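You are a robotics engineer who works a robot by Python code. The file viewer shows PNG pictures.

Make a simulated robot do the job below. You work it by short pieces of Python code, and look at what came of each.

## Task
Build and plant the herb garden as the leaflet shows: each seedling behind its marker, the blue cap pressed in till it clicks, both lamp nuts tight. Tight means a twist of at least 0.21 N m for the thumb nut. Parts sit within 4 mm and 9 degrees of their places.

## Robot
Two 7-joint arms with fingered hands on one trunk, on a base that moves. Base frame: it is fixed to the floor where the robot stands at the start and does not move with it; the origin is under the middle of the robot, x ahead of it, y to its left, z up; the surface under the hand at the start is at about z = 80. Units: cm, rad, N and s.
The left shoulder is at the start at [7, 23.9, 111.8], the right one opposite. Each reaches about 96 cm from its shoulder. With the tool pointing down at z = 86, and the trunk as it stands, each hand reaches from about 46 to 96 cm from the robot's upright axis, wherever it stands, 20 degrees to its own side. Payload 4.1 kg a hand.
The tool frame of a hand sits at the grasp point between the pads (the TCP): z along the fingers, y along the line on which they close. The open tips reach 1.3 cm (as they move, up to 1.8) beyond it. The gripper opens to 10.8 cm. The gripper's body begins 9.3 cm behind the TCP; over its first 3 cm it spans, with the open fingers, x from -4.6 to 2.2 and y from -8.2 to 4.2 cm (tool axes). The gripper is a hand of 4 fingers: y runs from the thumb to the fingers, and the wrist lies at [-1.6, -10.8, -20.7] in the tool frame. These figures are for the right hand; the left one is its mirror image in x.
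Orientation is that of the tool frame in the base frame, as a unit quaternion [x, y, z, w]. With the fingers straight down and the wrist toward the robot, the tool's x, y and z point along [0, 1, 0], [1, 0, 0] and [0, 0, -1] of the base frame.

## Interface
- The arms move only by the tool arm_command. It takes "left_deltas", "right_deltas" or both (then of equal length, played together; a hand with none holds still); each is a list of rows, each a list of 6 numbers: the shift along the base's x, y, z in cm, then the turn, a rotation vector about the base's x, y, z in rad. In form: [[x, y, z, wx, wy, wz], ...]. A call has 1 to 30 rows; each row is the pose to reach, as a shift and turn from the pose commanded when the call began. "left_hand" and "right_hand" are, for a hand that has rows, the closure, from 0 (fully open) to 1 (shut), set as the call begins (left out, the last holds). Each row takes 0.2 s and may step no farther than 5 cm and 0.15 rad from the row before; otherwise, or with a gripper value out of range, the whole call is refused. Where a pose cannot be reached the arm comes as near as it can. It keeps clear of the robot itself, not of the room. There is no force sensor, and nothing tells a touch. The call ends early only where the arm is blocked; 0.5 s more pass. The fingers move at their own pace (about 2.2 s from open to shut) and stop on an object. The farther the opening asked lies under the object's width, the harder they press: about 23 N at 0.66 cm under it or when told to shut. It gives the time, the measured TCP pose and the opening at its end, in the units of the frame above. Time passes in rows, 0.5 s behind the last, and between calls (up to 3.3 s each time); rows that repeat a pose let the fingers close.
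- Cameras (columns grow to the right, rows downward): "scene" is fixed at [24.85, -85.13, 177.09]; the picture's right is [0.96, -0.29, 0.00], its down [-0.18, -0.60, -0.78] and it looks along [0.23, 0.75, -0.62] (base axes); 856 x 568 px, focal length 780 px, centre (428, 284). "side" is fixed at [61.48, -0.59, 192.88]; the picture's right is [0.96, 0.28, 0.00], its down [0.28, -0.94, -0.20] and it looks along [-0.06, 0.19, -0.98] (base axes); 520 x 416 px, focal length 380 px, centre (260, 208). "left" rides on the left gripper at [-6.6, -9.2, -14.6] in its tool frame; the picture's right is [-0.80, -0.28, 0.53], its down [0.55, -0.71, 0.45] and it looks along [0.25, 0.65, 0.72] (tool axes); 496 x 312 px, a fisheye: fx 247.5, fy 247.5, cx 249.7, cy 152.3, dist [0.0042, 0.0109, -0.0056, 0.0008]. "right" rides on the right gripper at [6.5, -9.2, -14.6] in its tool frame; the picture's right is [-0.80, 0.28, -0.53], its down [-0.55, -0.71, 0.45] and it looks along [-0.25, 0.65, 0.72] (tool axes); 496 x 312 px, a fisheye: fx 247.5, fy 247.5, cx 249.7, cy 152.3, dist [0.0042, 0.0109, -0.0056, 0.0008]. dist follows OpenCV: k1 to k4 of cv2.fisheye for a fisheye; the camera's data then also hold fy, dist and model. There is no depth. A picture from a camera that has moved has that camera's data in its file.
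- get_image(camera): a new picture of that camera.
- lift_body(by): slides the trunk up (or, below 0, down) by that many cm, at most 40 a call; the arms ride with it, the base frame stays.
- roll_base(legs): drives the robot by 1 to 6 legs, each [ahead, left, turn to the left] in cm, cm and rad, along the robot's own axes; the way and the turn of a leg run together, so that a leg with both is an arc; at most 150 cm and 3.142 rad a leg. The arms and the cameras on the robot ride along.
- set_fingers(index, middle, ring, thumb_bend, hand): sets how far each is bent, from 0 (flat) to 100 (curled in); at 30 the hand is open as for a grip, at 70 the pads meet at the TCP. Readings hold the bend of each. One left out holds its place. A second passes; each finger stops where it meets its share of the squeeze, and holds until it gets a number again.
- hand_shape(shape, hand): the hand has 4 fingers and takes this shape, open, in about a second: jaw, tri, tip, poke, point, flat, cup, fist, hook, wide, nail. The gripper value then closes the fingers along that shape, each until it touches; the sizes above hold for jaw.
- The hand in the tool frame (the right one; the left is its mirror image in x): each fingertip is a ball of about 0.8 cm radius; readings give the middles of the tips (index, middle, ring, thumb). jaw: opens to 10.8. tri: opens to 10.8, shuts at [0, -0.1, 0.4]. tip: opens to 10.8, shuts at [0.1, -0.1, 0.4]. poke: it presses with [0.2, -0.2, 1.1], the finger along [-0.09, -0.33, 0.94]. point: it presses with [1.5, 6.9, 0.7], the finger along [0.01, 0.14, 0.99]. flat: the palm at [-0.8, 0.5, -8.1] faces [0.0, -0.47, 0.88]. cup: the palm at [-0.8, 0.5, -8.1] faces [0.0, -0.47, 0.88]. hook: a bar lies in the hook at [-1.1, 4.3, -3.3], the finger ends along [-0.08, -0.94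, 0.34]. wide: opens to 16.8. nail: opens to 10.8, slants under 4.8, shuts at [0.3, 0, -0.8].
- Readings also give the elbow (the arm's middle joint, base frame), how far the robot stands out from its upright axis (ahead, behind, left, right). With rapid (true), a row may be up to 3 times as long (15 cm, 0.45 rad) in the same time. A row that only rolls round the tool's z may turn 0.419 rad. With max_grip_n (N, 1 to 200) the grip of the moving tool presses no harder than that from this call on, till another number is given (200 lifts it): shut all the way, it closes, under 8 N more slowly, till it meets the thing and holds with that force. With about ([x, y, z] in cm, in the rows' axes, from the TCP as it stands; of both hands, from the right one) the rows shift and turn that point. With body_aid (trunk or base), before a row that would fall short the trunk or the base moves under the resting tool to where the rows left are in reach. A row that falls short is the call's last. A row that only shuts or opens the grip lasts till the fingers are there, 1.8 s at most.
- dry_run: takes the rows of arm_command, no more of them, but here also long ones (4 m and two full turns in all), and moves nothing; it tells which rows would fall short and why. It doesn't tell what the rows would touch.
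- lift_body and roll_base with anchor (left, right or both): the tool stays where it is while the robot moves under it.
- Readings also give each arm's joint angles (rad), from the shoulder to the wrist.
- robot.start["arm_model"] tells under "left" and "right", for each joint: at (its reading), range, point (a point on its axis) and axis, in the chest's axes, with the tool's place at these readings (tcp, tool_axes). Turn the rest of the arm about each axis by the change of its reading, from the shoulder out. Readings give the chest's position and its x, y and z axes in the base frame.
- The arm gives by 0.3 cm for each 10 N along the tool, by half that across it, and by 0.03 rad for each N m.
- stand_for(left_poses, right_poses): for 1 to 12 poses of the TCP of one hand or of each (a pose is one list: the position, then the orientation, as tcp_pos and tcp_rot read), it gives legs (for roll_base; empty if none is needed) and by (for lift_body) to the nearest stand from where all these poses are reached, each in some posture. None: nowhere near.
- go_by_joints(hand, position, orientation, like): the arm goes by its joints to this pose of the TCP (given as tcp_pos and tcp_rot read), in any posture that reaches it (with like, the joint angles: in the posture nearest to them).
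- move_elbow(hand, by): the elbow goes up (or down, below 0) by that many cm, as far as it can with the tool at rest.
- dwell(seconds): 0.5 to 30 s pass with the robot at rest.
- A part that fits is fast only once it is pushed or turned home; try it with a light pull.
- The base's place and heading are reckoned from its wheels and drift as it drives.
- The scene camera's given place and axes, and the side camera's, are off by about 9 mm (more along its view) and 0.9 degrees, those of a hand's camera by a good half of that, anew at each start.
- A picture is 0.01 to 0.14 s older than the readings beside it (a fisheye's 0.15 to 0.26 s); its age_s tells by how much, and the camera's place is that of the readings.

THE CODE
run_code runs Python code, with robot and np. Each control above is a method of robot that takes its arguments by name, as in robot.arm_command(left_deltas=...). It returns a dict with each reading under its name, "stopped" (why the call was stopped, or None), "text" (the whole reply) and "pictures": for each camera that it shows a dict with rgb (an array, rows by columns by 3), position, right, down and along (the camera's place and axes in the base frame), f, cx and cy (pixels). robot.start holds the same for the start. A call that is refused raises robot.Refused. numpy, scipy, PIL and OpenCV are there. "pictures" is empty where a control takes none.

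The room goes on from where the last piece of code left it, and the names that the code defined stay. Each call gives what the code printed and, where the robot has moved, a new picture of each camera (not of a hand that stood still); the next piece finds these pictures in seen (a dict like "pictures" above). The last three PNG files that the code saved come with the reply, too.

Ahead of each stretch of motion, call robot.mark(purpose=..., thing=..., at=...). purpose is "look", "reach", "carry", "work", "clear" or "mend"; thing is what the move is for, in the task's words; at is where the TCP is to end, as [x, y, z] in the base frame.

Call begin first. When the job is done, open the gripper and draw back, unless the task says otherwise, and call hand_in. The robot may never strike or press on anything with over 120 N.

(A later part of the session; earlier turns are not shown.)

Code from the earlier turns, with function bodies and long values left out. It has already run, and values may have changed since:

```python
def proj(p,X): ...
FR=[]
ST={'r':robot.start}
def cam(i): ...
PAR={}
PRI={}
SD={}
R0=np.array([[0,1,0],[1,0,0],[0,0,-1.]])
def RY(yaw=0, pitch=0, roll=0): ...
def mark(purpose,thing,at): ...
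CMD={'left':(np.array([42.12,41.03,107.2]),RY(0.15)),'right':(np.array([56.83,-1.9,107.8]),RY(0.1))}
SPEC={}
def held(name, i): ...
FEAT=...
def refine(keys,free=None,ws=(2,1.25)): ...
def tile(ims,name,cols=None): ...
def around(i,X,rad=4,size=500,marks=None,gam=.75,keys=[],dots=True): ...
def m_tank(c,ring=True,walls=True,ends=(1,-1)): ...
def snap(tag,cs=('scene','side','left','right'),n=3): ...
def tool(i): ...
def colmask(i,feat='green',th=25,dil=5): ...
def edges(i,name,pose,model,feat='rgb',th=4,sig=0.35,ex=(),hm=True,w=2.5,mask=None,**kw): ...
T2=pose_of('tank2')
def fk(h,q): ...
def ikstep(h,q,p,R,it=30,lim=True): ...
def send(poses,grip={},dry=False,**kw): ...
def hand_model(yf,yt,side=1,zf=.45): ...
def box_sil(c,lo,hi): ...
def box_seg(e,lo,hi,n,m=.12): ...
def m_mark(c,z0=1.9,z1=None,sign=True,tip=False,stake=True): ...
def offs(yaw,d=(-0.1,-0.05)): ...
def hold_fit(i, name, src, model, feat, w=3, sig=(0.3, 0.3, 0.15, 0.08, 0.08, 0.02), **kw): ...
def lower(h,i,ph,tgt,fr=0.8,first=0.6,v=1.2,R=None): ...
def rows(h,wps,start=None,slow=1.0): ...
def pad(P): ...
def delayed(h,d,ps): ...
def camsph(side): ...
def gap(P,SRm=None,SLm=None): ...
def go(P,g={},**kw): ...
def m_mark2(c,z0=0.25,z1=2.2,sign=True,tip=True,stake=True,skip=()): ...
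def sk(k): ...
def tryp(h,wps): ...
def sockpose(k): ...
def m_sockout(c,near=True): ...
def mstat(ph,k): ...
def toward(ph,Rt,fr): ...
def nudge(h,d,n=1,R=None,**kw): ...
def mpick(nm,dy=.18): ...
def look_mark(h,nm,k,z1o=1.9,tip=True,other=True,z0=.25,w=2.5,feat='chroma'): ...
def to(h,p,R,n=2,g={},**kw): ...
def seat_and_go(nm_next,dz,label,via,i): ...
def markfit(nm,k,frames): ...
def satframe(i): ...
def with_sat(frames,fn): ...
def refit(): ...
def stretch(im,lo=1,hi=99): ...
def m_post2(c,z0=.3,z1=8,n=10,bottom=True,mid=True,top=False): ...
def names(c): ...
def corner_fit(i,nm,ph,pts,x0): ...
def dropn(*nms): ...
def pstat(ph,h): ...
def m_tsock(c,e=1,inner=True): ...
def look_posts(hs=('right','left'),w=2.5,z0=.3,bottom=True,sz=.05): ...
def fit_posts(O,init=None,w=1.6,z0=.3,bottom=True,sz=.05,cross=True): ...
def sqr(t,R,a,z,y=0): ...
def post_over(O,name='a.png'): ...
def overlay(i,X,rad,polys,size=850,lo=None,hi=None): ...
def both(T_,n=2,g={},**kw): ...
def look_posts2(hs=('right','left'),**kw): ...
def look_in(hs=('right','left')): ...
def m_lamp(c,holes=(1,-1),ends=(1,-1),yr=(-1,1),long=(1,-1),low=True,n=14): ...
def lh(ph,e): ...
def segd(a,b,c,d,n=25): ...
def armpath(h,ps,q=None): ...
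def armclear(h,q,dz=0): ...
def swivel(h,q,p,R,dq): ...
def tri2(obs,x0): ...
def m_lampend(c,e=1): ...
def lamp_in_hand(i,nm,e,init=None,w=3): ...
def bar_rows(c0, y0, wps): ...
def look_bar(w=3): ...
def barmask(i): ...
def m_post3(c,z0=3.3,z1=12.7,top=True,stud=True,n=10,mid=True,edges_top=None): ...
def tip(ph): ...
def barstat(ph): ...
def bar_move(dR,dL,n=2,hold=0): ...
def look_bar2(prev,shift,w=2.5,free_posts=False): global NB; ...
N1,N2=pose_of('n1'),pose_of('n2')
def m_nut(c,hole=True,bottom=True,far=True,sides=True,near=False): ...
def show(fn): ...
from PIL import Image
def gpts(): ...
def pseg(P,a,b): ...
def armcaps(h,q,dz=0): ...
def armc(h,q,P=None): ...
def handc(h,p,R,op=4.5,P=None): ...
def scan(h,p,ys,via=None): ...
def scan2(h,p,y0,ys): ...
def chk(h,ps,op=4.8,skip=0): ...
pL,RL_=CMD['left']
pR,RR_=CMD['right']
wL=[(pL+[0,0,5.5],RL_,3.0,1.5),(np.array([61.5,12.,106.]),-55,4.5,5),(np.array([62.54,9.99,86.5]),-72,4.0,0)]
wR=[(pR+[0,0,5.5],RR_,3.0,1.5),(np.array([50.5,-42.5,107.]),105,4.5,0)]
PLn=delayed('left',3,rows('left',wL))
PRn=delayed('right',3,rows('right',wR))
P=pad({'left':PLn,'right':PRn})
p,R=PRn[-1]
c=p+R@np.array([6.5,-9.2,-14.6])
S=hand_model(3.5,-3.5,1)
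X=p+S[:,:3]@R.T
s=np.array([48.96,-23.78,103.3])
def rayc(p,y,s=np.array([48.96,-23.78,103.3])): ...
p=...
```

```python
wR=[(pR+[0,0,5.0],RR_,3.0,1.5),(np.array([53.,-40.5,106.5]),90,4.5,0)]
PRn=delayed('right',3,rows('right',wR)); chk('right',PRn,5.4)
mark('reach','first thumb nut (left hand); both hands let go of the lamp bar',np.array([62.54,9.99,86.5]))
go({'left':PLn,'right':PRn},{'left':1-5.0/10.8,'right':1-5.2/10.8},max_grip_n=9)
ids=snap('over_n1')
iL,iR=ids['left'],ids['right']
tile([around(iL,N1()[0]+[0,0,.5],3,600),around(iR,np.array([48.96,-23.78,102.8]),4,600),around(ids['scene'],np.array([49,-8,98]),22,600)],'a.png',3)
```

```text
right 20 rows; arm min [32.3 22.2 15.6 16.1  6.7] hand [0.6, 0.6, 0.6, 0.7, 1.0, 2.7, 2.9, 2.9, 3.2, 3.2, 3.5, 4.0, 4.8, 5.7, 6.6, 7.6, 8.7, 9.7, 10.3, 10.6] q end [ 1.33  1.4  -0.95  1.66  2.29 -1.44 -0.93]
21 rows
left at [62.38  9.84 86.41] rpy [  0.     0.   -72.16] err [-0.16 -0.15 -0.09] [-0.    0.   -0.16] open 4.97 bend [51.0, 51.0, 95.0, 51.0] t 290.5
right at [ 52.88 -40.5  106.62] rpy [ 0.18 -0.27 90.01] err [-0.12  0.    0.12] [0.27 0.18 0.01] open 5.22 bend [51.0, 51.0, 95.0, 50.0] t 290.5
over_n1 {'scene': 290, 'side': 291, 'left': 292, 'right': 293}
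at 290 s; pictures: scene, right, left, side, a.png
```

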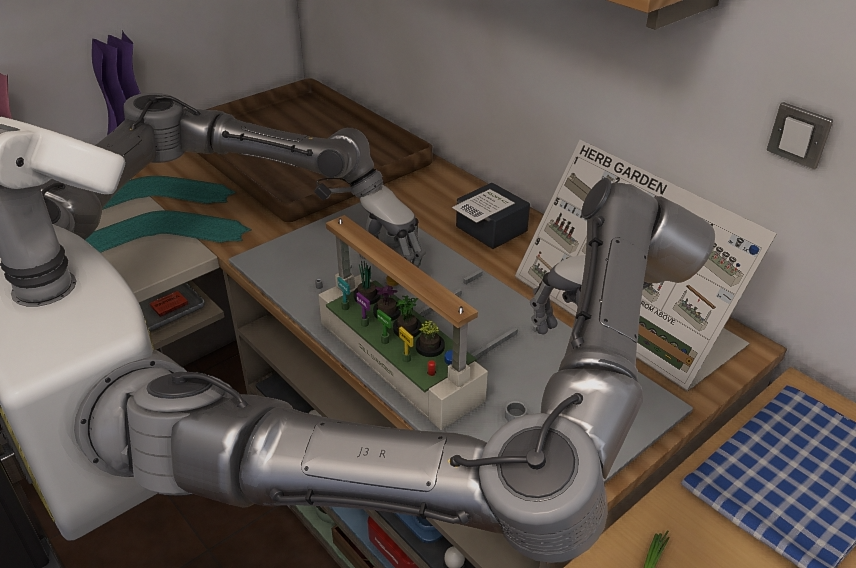

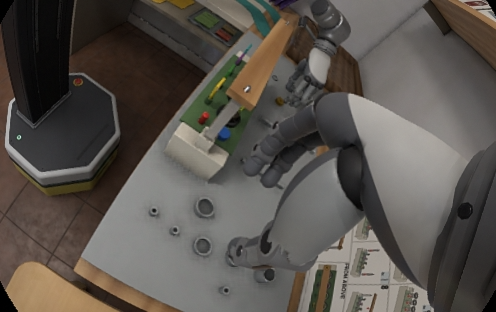

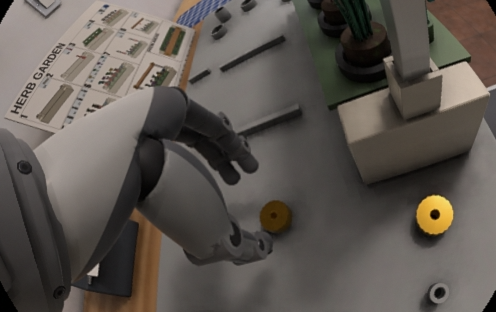

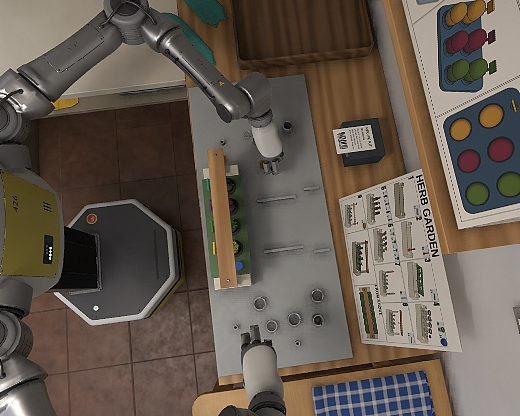

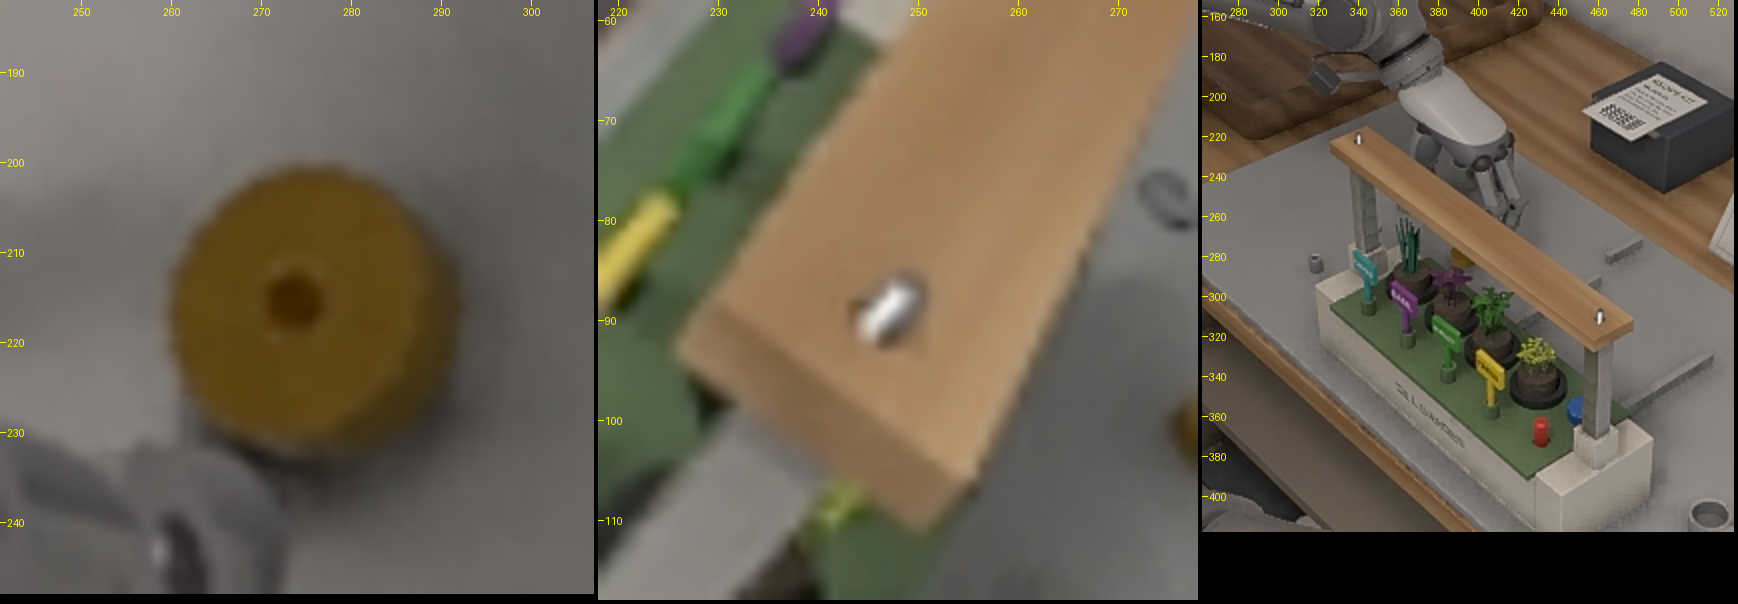

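```python
print([k for k in SPEC if k[1] in('n1','n2')])
for k in [k for k in SPEC if k[1] in('n1','n2')][-3:]: print(k,{a:b for a,b in SPEC[k].items() if a in('feat','th','sig','ex','hm')})
print(list(FEAT.keys()))
tile([around(iL,N1()[0]+[0,0,.5],2.5,600),around(iL,N2()[0]+[0,0,.5],2.5,600)],'a.png',2)
for nm,N in(('n1',N1),('n2',N2)): print(nm,proj(iL,N()[0]+[0,0,.96]))
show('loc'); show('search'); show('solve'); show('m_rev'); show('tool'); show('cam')
```

```text
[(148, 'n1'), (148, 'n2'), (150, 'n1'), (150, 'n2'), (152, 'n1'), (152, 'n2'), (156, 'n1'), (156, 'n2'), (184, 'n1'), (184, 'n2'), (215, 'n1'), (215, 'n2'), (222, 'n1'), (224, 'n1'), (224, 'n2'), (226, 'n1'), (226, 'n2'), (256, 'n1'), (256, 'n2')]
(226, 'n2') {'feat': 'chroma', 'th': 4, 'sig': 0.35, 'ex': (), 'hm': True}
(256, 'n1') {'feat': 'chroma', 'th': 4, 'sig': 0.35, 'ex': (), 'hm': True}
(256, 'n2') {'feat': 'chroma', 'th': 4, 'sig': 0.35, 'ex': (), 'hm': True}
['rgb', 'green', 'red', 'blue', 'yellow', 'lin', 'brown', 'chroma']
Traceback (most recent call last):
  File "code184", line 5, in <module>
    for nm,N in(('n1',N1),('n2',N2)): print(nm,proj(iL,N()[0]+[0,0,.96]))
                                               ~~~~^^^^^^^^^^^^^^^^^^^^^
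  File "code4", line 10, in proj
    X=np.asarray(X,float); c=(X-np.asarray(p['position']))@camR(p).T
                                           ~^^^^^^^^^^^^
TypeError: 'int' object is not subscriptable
at 290 s; pictures: a.png
```

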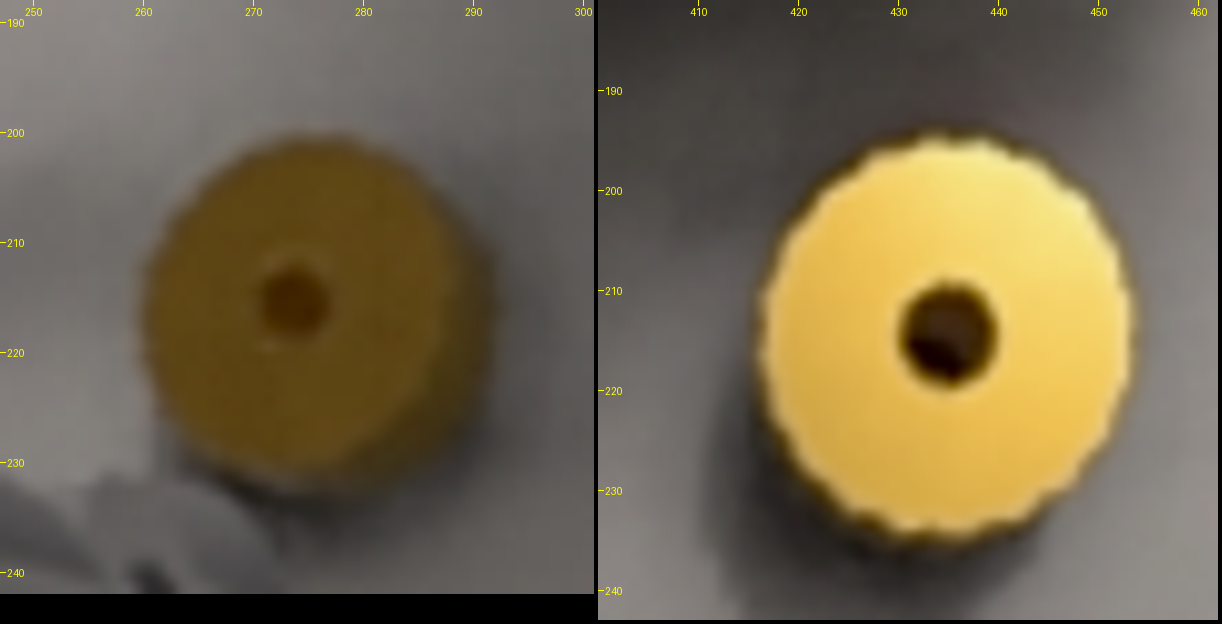

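```python
print('before',PAR['n1'],PAR['n2'],PAR['ndim'])
k1=edges(iL,'n1',N1,m_nut,feat='chroma',w=3)
k2=edges(iL,'n2',N2,m_nut,feat='chroma',w=3)
print('f sig',PRI['f%d'%iL])
e=refine([k1,k2],['f%d'%iL],ws=(2,1.5)); print('rms',e,PAR['f%d'%iL],tool(iL)[0])
nk=[k for k in SPEC if k[1] in('n1','n2')]
e=refine(nk,['n1','n2','ndim','f%d'%iL],ws=(1.5,1.2)); print('rms',e,PAR['n1'],PAR['n2'],PAR['ndim'],PAR['f%d'%iL],tool(iL)[0],SD['f%d'%iL])
tile([around(iL,N1()[0]+[0,0,.5],2.2,600,keys=[k1]),around(iL,N2()[0]+[0,0,.5],2.2,600,keys=[k2])],'a.png',2)
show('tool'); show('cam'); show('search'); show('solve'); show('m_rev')
```

```text
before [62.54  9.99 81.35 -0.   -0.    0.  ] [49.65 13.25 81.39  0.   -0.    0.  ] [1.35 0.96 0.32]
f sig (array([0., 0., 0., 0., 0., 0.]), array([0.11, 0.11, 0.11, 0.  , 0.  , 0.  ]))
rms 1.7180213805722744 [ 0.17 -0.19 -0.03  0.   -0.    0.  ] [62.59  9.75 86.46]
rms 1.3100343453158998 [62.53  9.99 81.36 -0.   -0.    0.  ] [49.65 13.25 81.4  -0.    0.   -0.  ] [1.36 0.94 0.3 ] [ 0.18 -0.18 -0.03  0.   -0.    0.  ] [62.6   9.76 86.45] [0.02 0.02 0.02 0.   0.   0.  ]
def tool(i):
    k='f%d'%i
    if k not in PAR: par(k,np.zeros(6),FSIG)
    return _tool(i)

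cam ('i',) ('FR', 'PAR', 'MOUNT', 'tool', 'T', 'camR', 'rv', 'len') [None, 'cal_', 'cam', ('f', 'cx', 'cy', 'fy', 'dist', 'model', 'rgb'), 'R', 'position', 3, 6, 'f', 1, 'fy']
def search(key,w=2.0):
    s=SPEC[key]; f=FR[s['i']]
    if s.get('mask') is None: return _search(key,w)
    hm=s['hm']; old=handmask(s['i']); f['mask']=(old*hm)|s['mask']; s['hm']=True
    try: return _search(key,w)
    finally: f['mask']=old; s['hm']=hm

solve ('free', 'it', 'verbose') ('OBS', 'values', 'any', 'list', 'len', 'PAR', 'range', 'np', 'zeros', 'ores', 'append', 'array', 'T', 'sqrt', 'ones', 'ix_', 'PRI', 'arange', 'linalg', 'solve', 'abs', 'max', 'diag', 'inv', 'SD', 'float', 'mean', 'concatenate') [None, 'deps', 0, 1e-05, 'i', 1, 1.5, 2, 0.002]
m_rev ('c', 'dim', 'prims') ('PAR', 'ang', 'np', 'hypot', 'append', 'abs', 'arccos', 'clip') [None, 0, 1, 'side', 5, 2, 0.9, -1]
at 290 s; pictures: a.png
```

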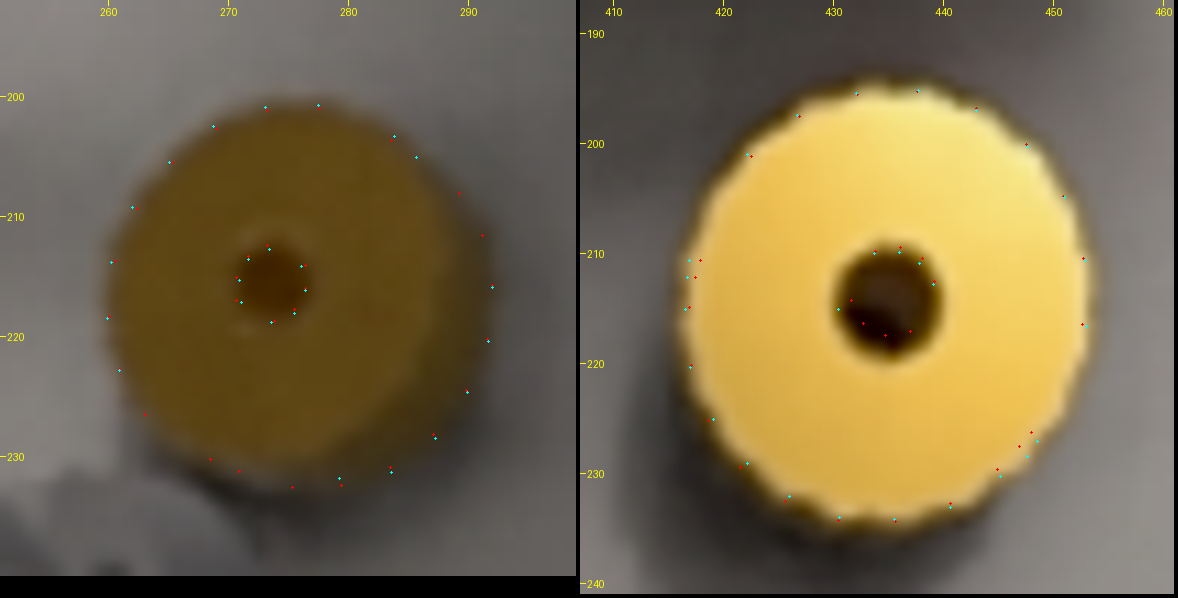

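```python
PIT=-1.5
mark('reach','first thumb nut',np.array([62.52,10.1,82.42]))
go({'left':rows('left',[(np.array([62.51,10.11,82.45]),RY(-72,PIT),1.6,0)])},{'left':1-4.0/10.8})
ids=snap('at_n1',('left','side')); iL=ids['left']
k1=edges(iL,'n1',N1,m_nut,feat='chroma',w=3); k2=edges(iL,'n2',N2,m_nut,feat='chroma',w=3)
e=refine([k1,k2],['f%d'%iL],ws=(2,1.5)); t,R=tool(iL); print('rms',e,'tool',t,'corr',PAR['f%d'%iL][:3],'nut in hand',(R@R0.T).T@(N1()[0]-t))
print(ST['r']['left_fingertips'])
tile([around(iL,N1()[0]+[0,0,.5],4,800,keys=[k1])],'a.png',1)
```

```text
4 rows
left at [62.4 10.1 82.5] rpy [  0.34  -1.36 -72.27] err [-0.11 -0.01  0.05] [ 0.24 -0.28 -0.27] open 4.07 bend [56.0, 55.0, 95.0, 54.0] t 291.7
at_n1 {'left': 294, 'side': 295}
rms 1.6584219935691775 tool [62.58 10.02 82.44] corr [ 0.08 -0.16 -0.11] nut in hand [-0.01 -0.06 -1.08]
[[-0.87, 2.64, 0.41], [0.97, 2.66, 0.42], [2.7, -0.82, -5.99], [0.21, -2.79, 0.31]]
at 292 s; pictures: scene, left, side, a.png
```

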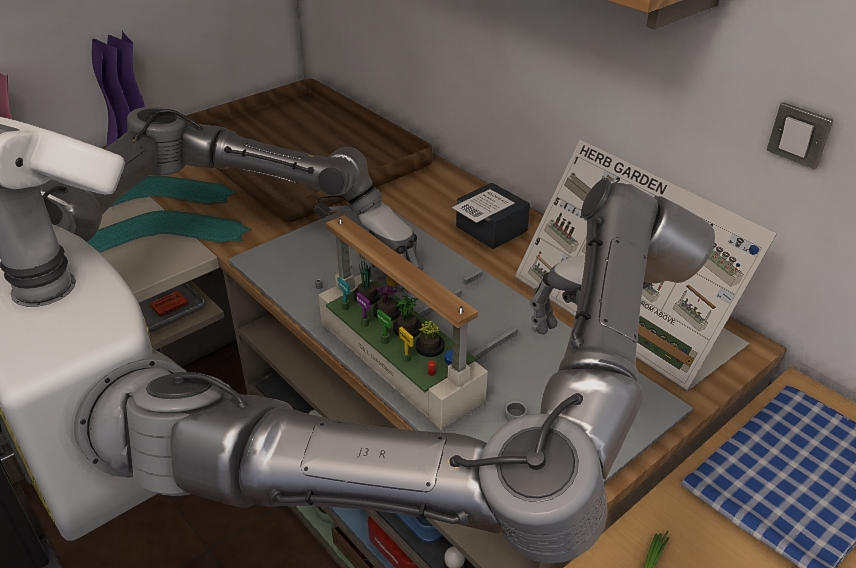

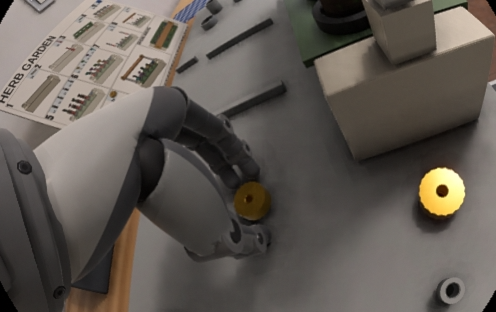

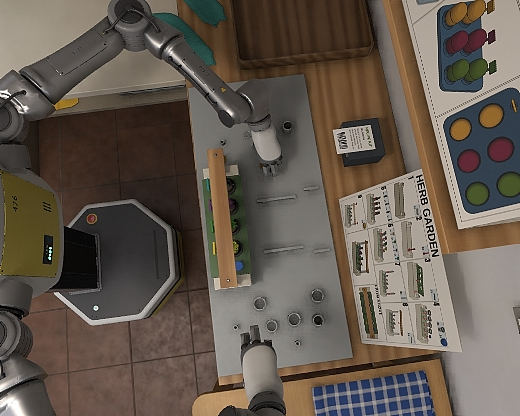

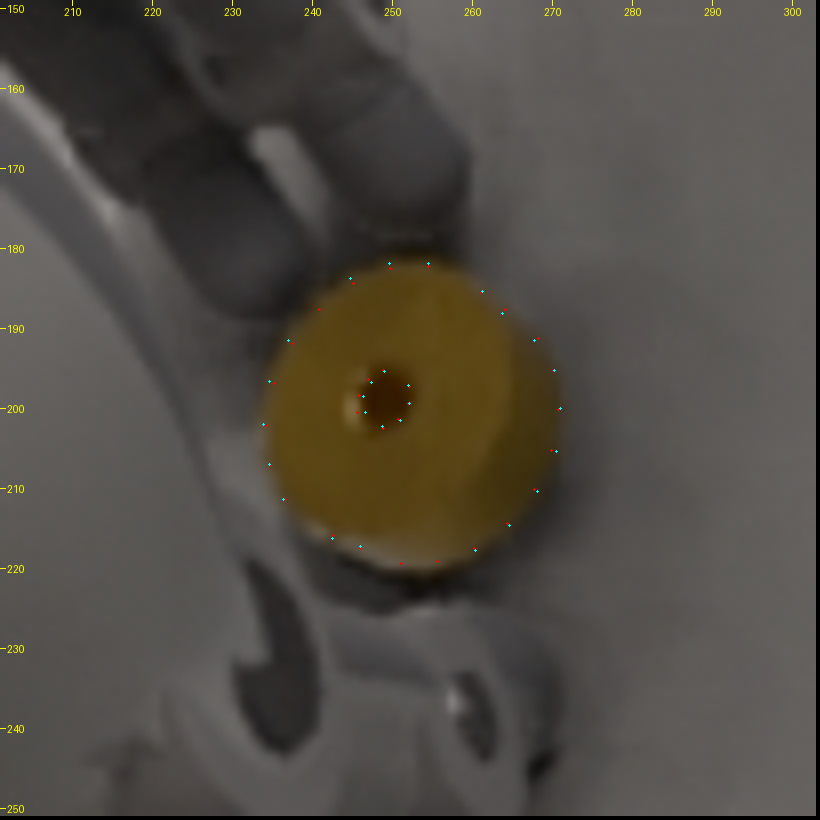

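```python
go({'left':[CMD['left']]*4},{'left':1.0},max_grip_n=10)
print(ST['r']['left_fingertips'])
op=ST['r']['left_opening']
if 2.0<op<2.95:
    mark('carry','first thumb nut',CMD['left'][0]+[0,0,3.5])
    go({'left':rows('left',[(CMD['left'][0]+[0,0,3.5],CMD['left'][1],1.3,0)])})
ids=snap('n1_lift',('left',)); iL=ids['left']; t,R=tool(iL)
print(ST['r']['left_fingertips'])
tile([around(iL,t+[0,0,-.6],4,800)],'a.png',1)
```

```text
4 rows
left at [62.47 10.32 82.65] rpy [  0.21  -1.06 -72.17] err [-0.04  0.21  0.2 ] [ 0.48 -0.06 -0.16] open 1.63 bend [66.0, 67.0, 100.0, 60.0] t 294.2
[[-0.89, 1.35, 0.4], [0.85, 1.12, 0.43], [2.68, -0.58, -7.04], [0.04, -2.24, 0.35]]
n1_lift {'left': 296}
[[-0.89, 1.35, 0.4], [0.85, 1.12, 0.43], [2.68, -0.58, -7.04], [0.04, -2.24, 0.35]]
at 294 s; pictures: scene, left, side, a.png
```

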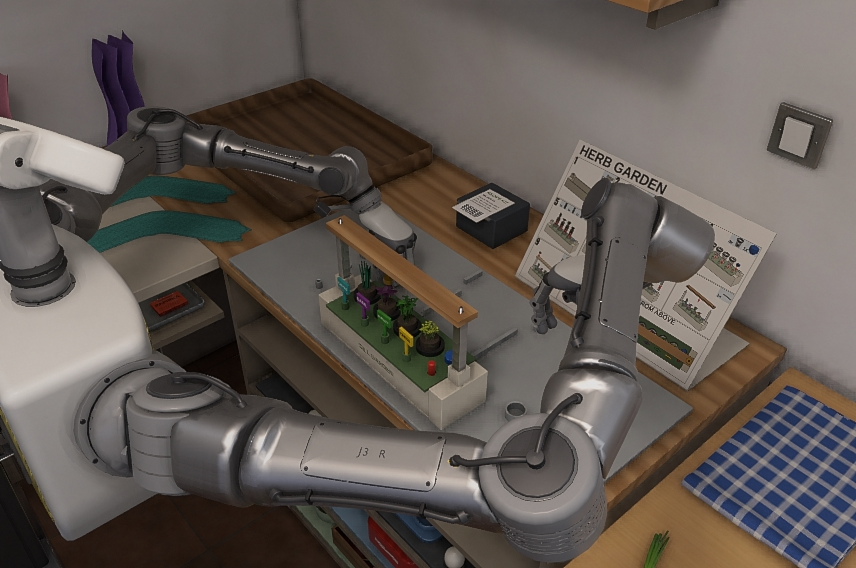

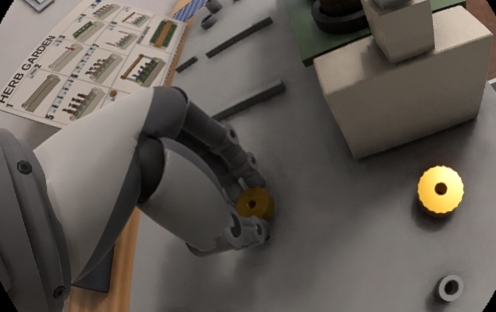

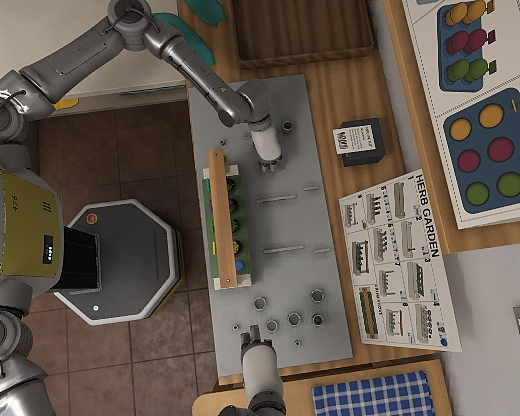

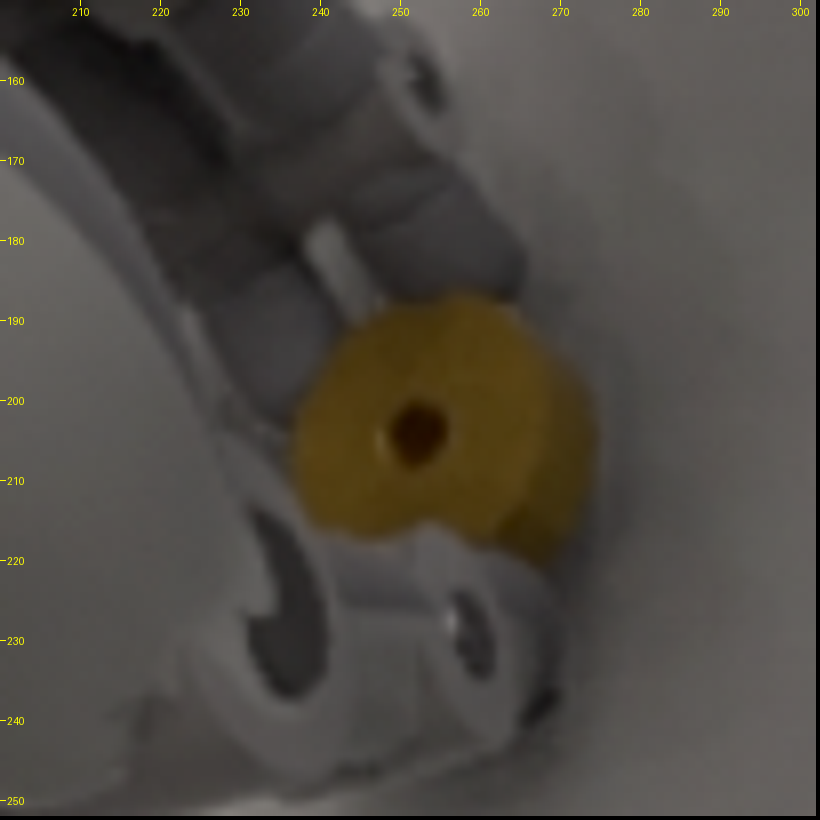

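```python
dropn('n1')
k2=edges(iL,'n2',N2,m_nut,feat='chroma',w=4)
kk=[k2,edges(iL,'tank',T2,m_tank,ring=False,w=3,ends=(1,),walls=False,mask=colmask(iL,th=14))]
e=refine(kk,['f%d'%iL],ws=(2,1.5)); print(e,'tool',tool(iL)[0],PAR['f%d'%iL])
t,R=tool(iL)
src=lambda:(t+(R@R0.T)@np.array([-.4,-.1,-1.15]),np.eye(3))
m_nutH=lambda c,**k: m_nut(c,**k)
ph,k=hold_fit(iL,'hn1',src,m_nut,'chroma',w=3,sig=(.3,.3,.2,.12,.12,.001))
e=refine(k,['hn1'],ws=(1.5,1.2)); print(e,PAR['hn1'][:3],np.degrees(PAR['hn1'][3:]),'world',ph()[0],np.degrees(ph()[1][:2,2]))
tile([around(iL,t+[0,0,-.6],3,800,keys=k)],'a.png',1)
```

```text
2.129735182580837 tool [62.52 10.22 82.63] [ 0.07 -0.11  0.01  0.   -0.   -0.  ]
init check [0. 0. 0.]
hn1 rms 0.63 [-0.62 -0.16 -1.04] [ 1.86  2.94 72.44] sd [0.08 0.04 0.1 ] [1.82 2.79 0.06]
0.6475628523270905 [-0.62 -0.16 -1.03] [ 1.81  2.95 72.44] world [62.2  10.75 81.59] [-1.72 -2.47]
at 294 s; pictures: a.png
```

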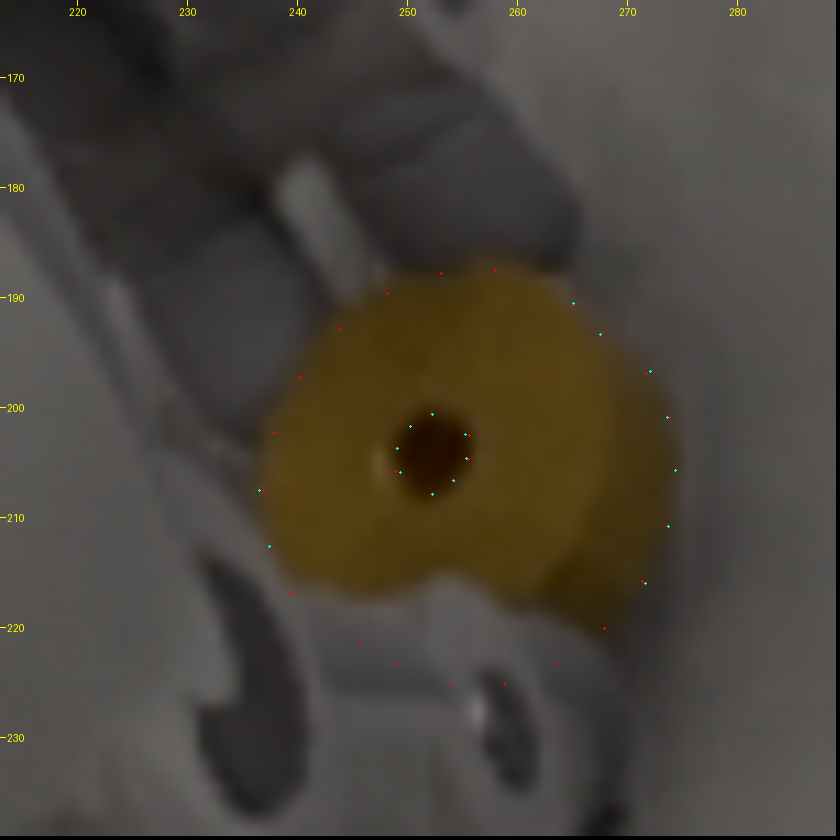

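```python
from PIL import ImageDraw
def tipview(i,cen,rad=3,size=800,extra=()):
    c=cam(i); t,R=tool(i); uv=proj(c,cen); d=np.linalg.norm(cen-c['position']); s=rad*247.5/d
    x0,y0=uv[0]-s,uv[1]-s; k=size/(2*s)
    im=Image.fromarray(np.uint8(255*(FR[i]['rgb']/255.)**.6)).transform((size,size),Image.AFFINE,(1/k,0,x0+.5,0,1/k,y0+.5),Image.BICUBIC)
    dr=ImageDraw.Draw(im)
    for j,tp in enumerate(np.array(FR[i]['tips'])):
        if j==2: continue
        X=t+R@tp; p=(proj(c,X)-[x0,y0])*k; r=.8*247.5/np.linalg.norm(X-c['position'])*k
        dr.ellipse([p[0]-r,p[1]-r,p[0]+r,p[1]+r],outline=(0,255,0)); dr.ellipse([p[0]-2,p[1]-2,p[0]+2,p[1]+2],fill=(0,255,0))
    for X in extra:
        pp=(proj(c,X)-[x0,y0])*k
        for p in np.atleast_2d(pp): dr.ellipse([p[0]-1,p[1]-1,p[0]+1,p[1]+1],fill=(255,0,0))
    return im
a=tipview(294,tool(294)[0]+[0,0,-.5]); b=tipview(296,tool(296)[0]+[0,0,-.5])
W=Image.new('RGB',(1600,800)); W.paste(a,(0,0)); W.paste(b,(800,0)); W.save('a.png')
```

```text
at 294 s; pictures: a.png
```

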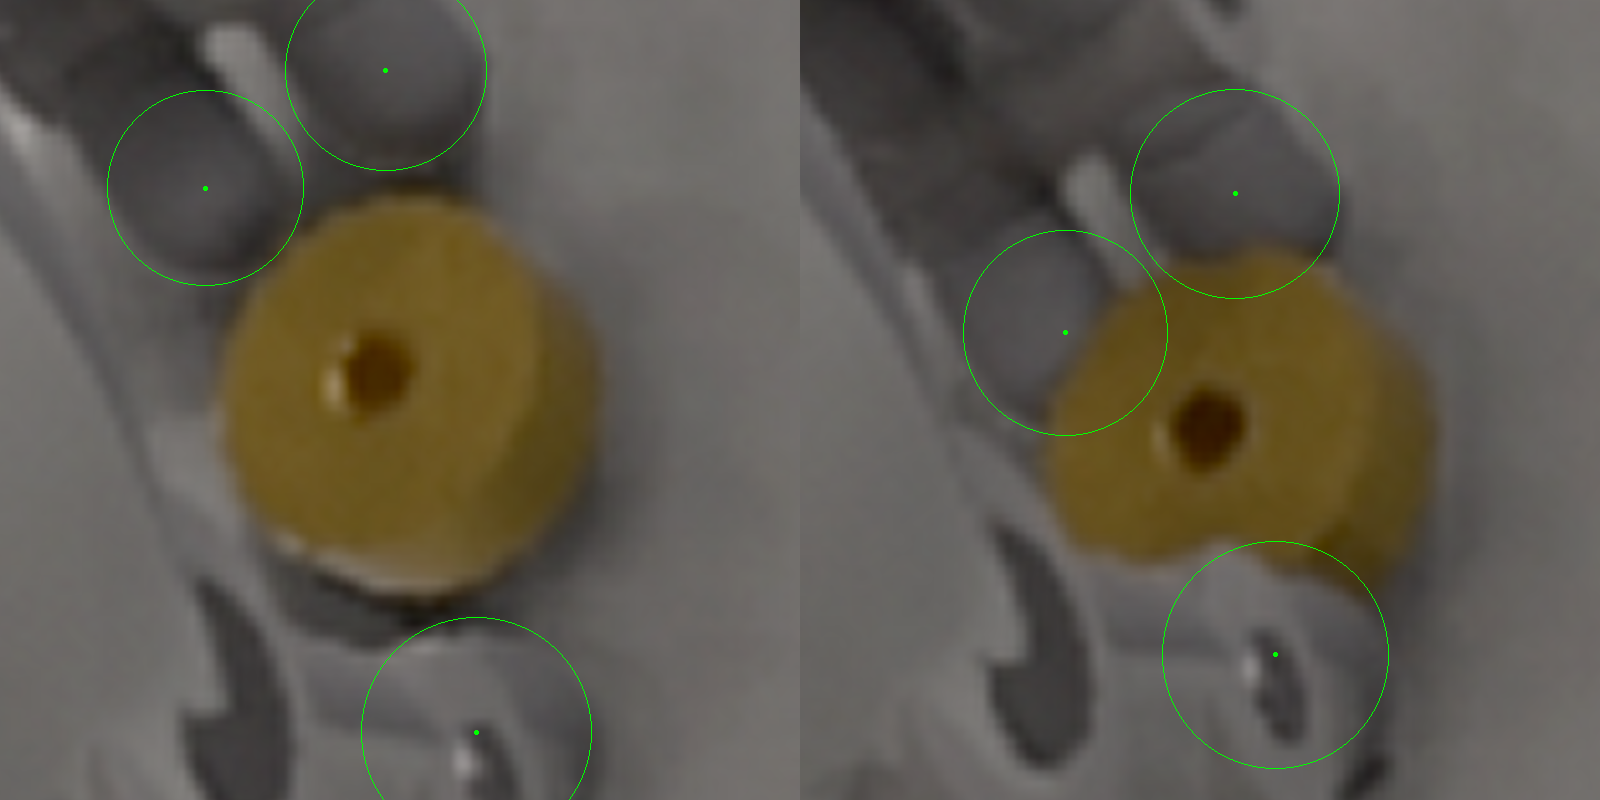

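```python
mark('carry','first thumb nut',CMD['left'][0]+[0,0,4])
go({'left':rows('left',[(CMD['left'][0]+[0,0,4],CMD['left'][1],1.2,0)])})
ids=snap('n1_lift',('left',)); iL=ids['left']; t,R=tool(iL)
print(ST['r']['left_fingertips'])
tipview(iL,t+[0,0,-.5]).save('a.png')
```

```text
5 rows
left at [62.37 10.12 86.52] rpy [  0.15  -1.53 -72.17] err [-0.14  0.01  0.07] [ 0.02 -0.15 -0.16] open 1.53 bend [65.0, 67.0, 100.0, 61.0] t 295.7
n1_lift {'left': 297}
[[-0.9, 1.36, 0.48], [0.95, 1.22, 0.42], [2.69, -0.38, -7.12], [0.04, -2.24, 0.35]]
at 296 s; pictures: scene, left, side, a.png
```

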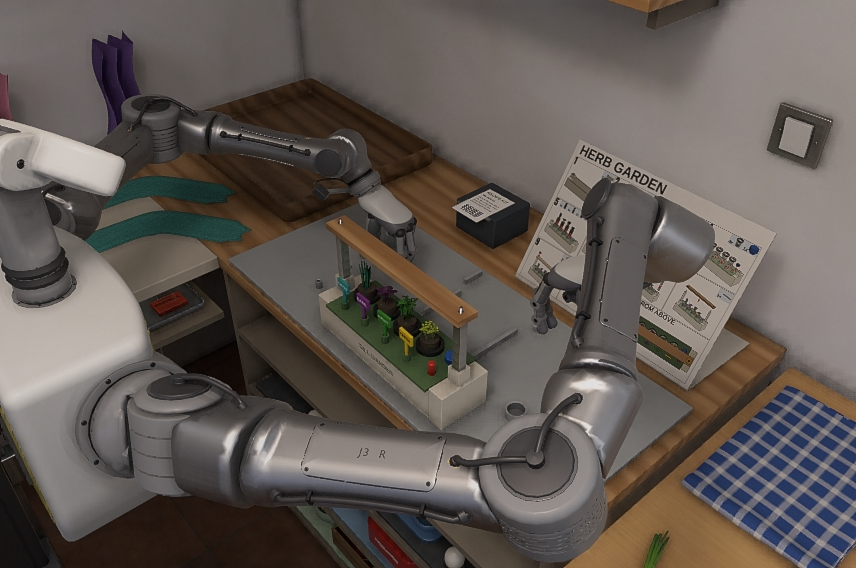

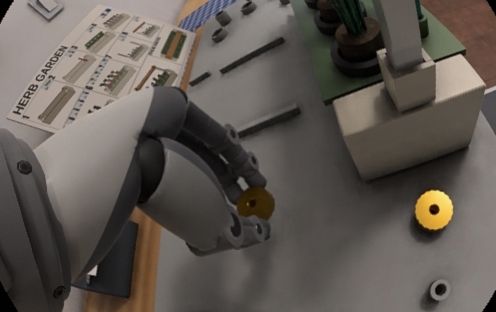

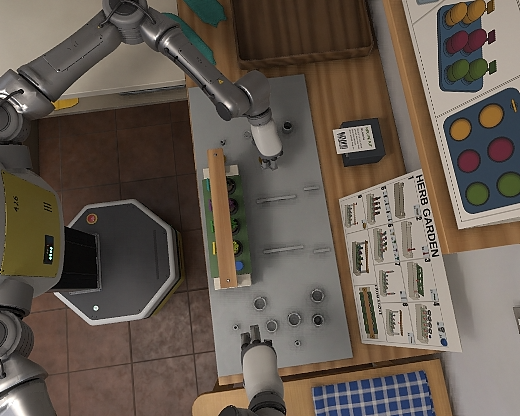

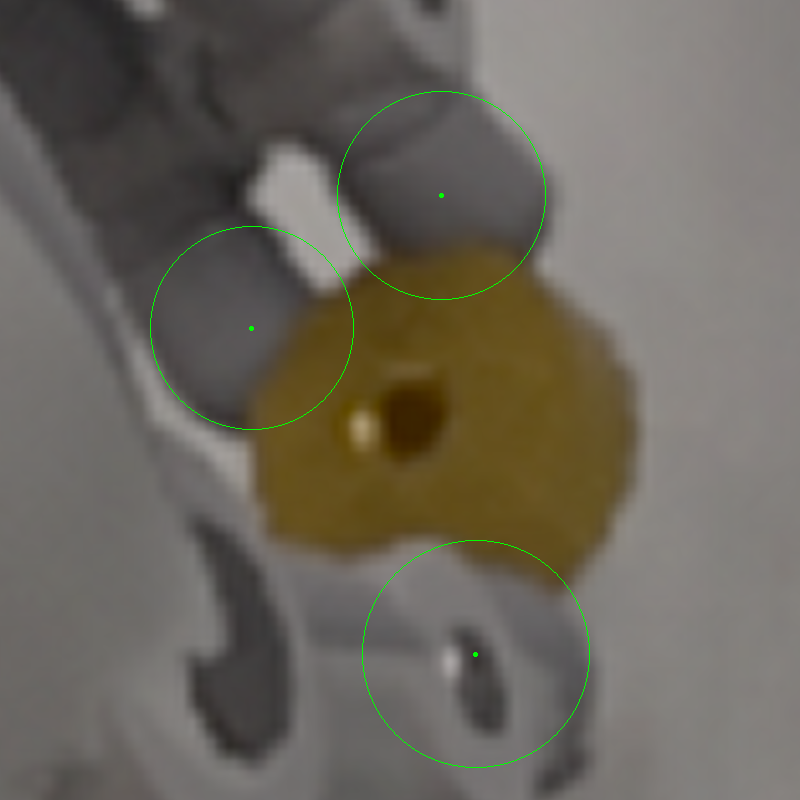

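```python
dropn('hn1')
ph=held('hn1',iL); k=[edges(iL,'hn1',ph,m_nut,feat='chroma',w=2.5)]
e=refine(k,['hn1'],ws=(1.5,1.2)); print(e,PAR['hn1'][:3],np.degrees(PAR['hn1'][3:]),SD['hn1'][:3],np.degrees(SD['hn1'][3:]),'world tilt',np.degrees(ph()[1][:2,2]))
sR=np.array([48.96,-23.78,103.3])
Rg=RY(5,PIT); Ru=Rg@R0.T
pg=sR+[0,0,1.3]-Ru@np.array([-.5,-.08,-1.2]); print(pg)
pL=CMD['left'][0]
wL=[(np.array([61.5,10.5,106.]),RY(-62,PIT),4.5,6),(np.array([55.,-18,107.5]),RY(-5,PIT),4.5,5),(pg,Rg,2.5,0)]
PLn=rows('left',wL); chk('left',PLn,2.0)
P=pad({'left':PLn,'right':[CMD['right']]}); print(gap(P)); print(send({'left':PLn},dry=True)['text'][:200])
tile([around(iL,t+[0,0,-.6],3,700,keys=k)],'a.png',1)
```

```text
0.6689165797389269 [-0.41 -0.08 -1.26] [ 3.35  0.85 72.44] [0.08 0.04 0.1 ] [1.88 2.78 0.06] world tilt [-3.59 -0.57]
[ 49.42 -23.66 105.81]
left 18 rows; arm min [22.2 18.2  6.6  6.3  7.2] hand [6.1, 6.1, 6.3, 7.9, 9.1, 8.5, 7.8, 7.2, 6.4, 5.7, 5.0, 4.5, 4.1, 3.5, 2.8, 2.3, 1.6, 1.6] q end [ 1.96  0.36 -1.44  1.85  1.29 -1.58  2.  ]
[43.5 43.1 42.5 41.8 41.3 40.5 38.  34.9 31.4 27.9 24.5 21.2 17.5 14.2 12.2 11.3 10.1  9.7]
every row is in reach
left fingertips at the last pose, as now bent (base frame): [[56.3, -1.7, 105.3], [55.2, -0.1, 105.4], [52.8, 0.5, 112.8], [52.6, -2.6, 105.3]]
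at 296 s; pictures: scene, side, a.png
```

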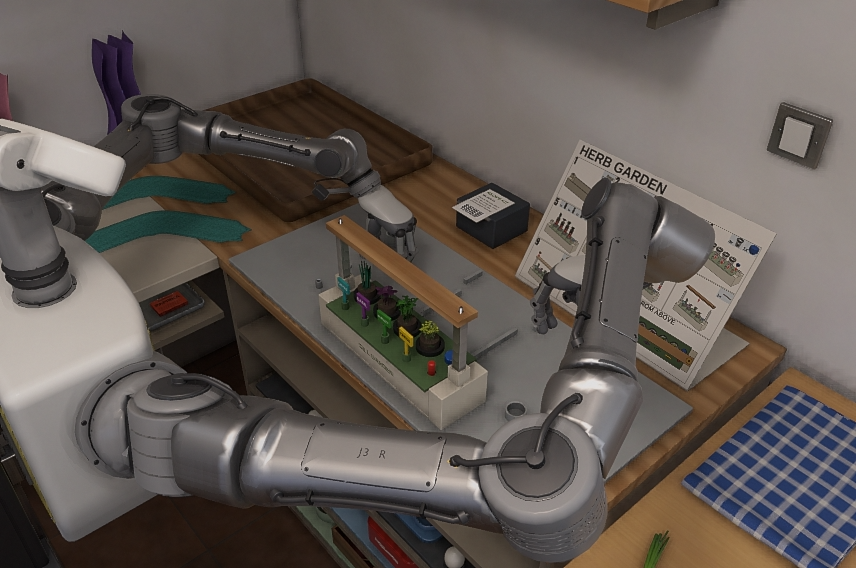

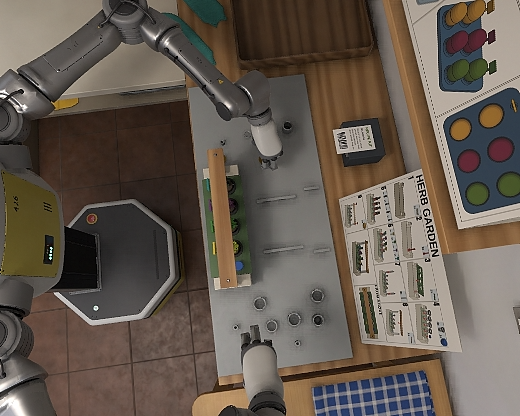

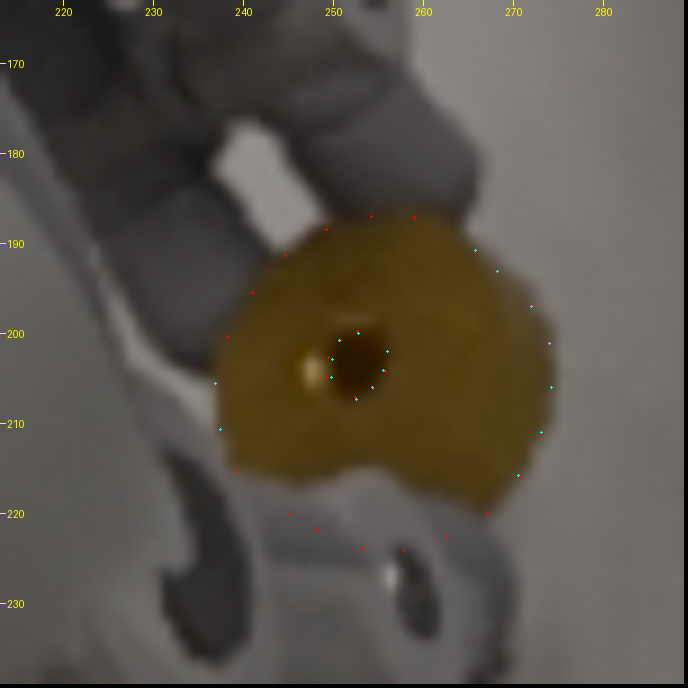

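```python
mark('carry','first thumb nut',pg)
go({'left':PLn})
ids=snap('n1_over'); iL,iR=ids['left'],ids['right']
print(ST['r']['left_fingertips'])
tile([around(iL,sR+[0,0,.6],4,620),around(iR,sR+[0,0,.6],4,620),around(ids['scene'],sR+[0,0,.6],4,620)],'a.png',3)
```

```text
18 rows
left at [ 49.23 -23.58 105.74] rpy [ 0.24 -1.32  5.17] err [-0.19  0.08 -0.07] [0.23 0.2  0.18] open 1.51 bend [65.0, 66.0, 100.0, 61.0] t 300.5
n1_over {'scene': 298, 'side': 299, 'left': 300, 'right': 301}
[[-0.93, 1.37, 0.42], [0.95, 1.34, 0.39], [2.69, -0.38, -7.12], [0.09, -2.22, 0.38]]
at 301 s; pictures: scene, left, side, a.png
```

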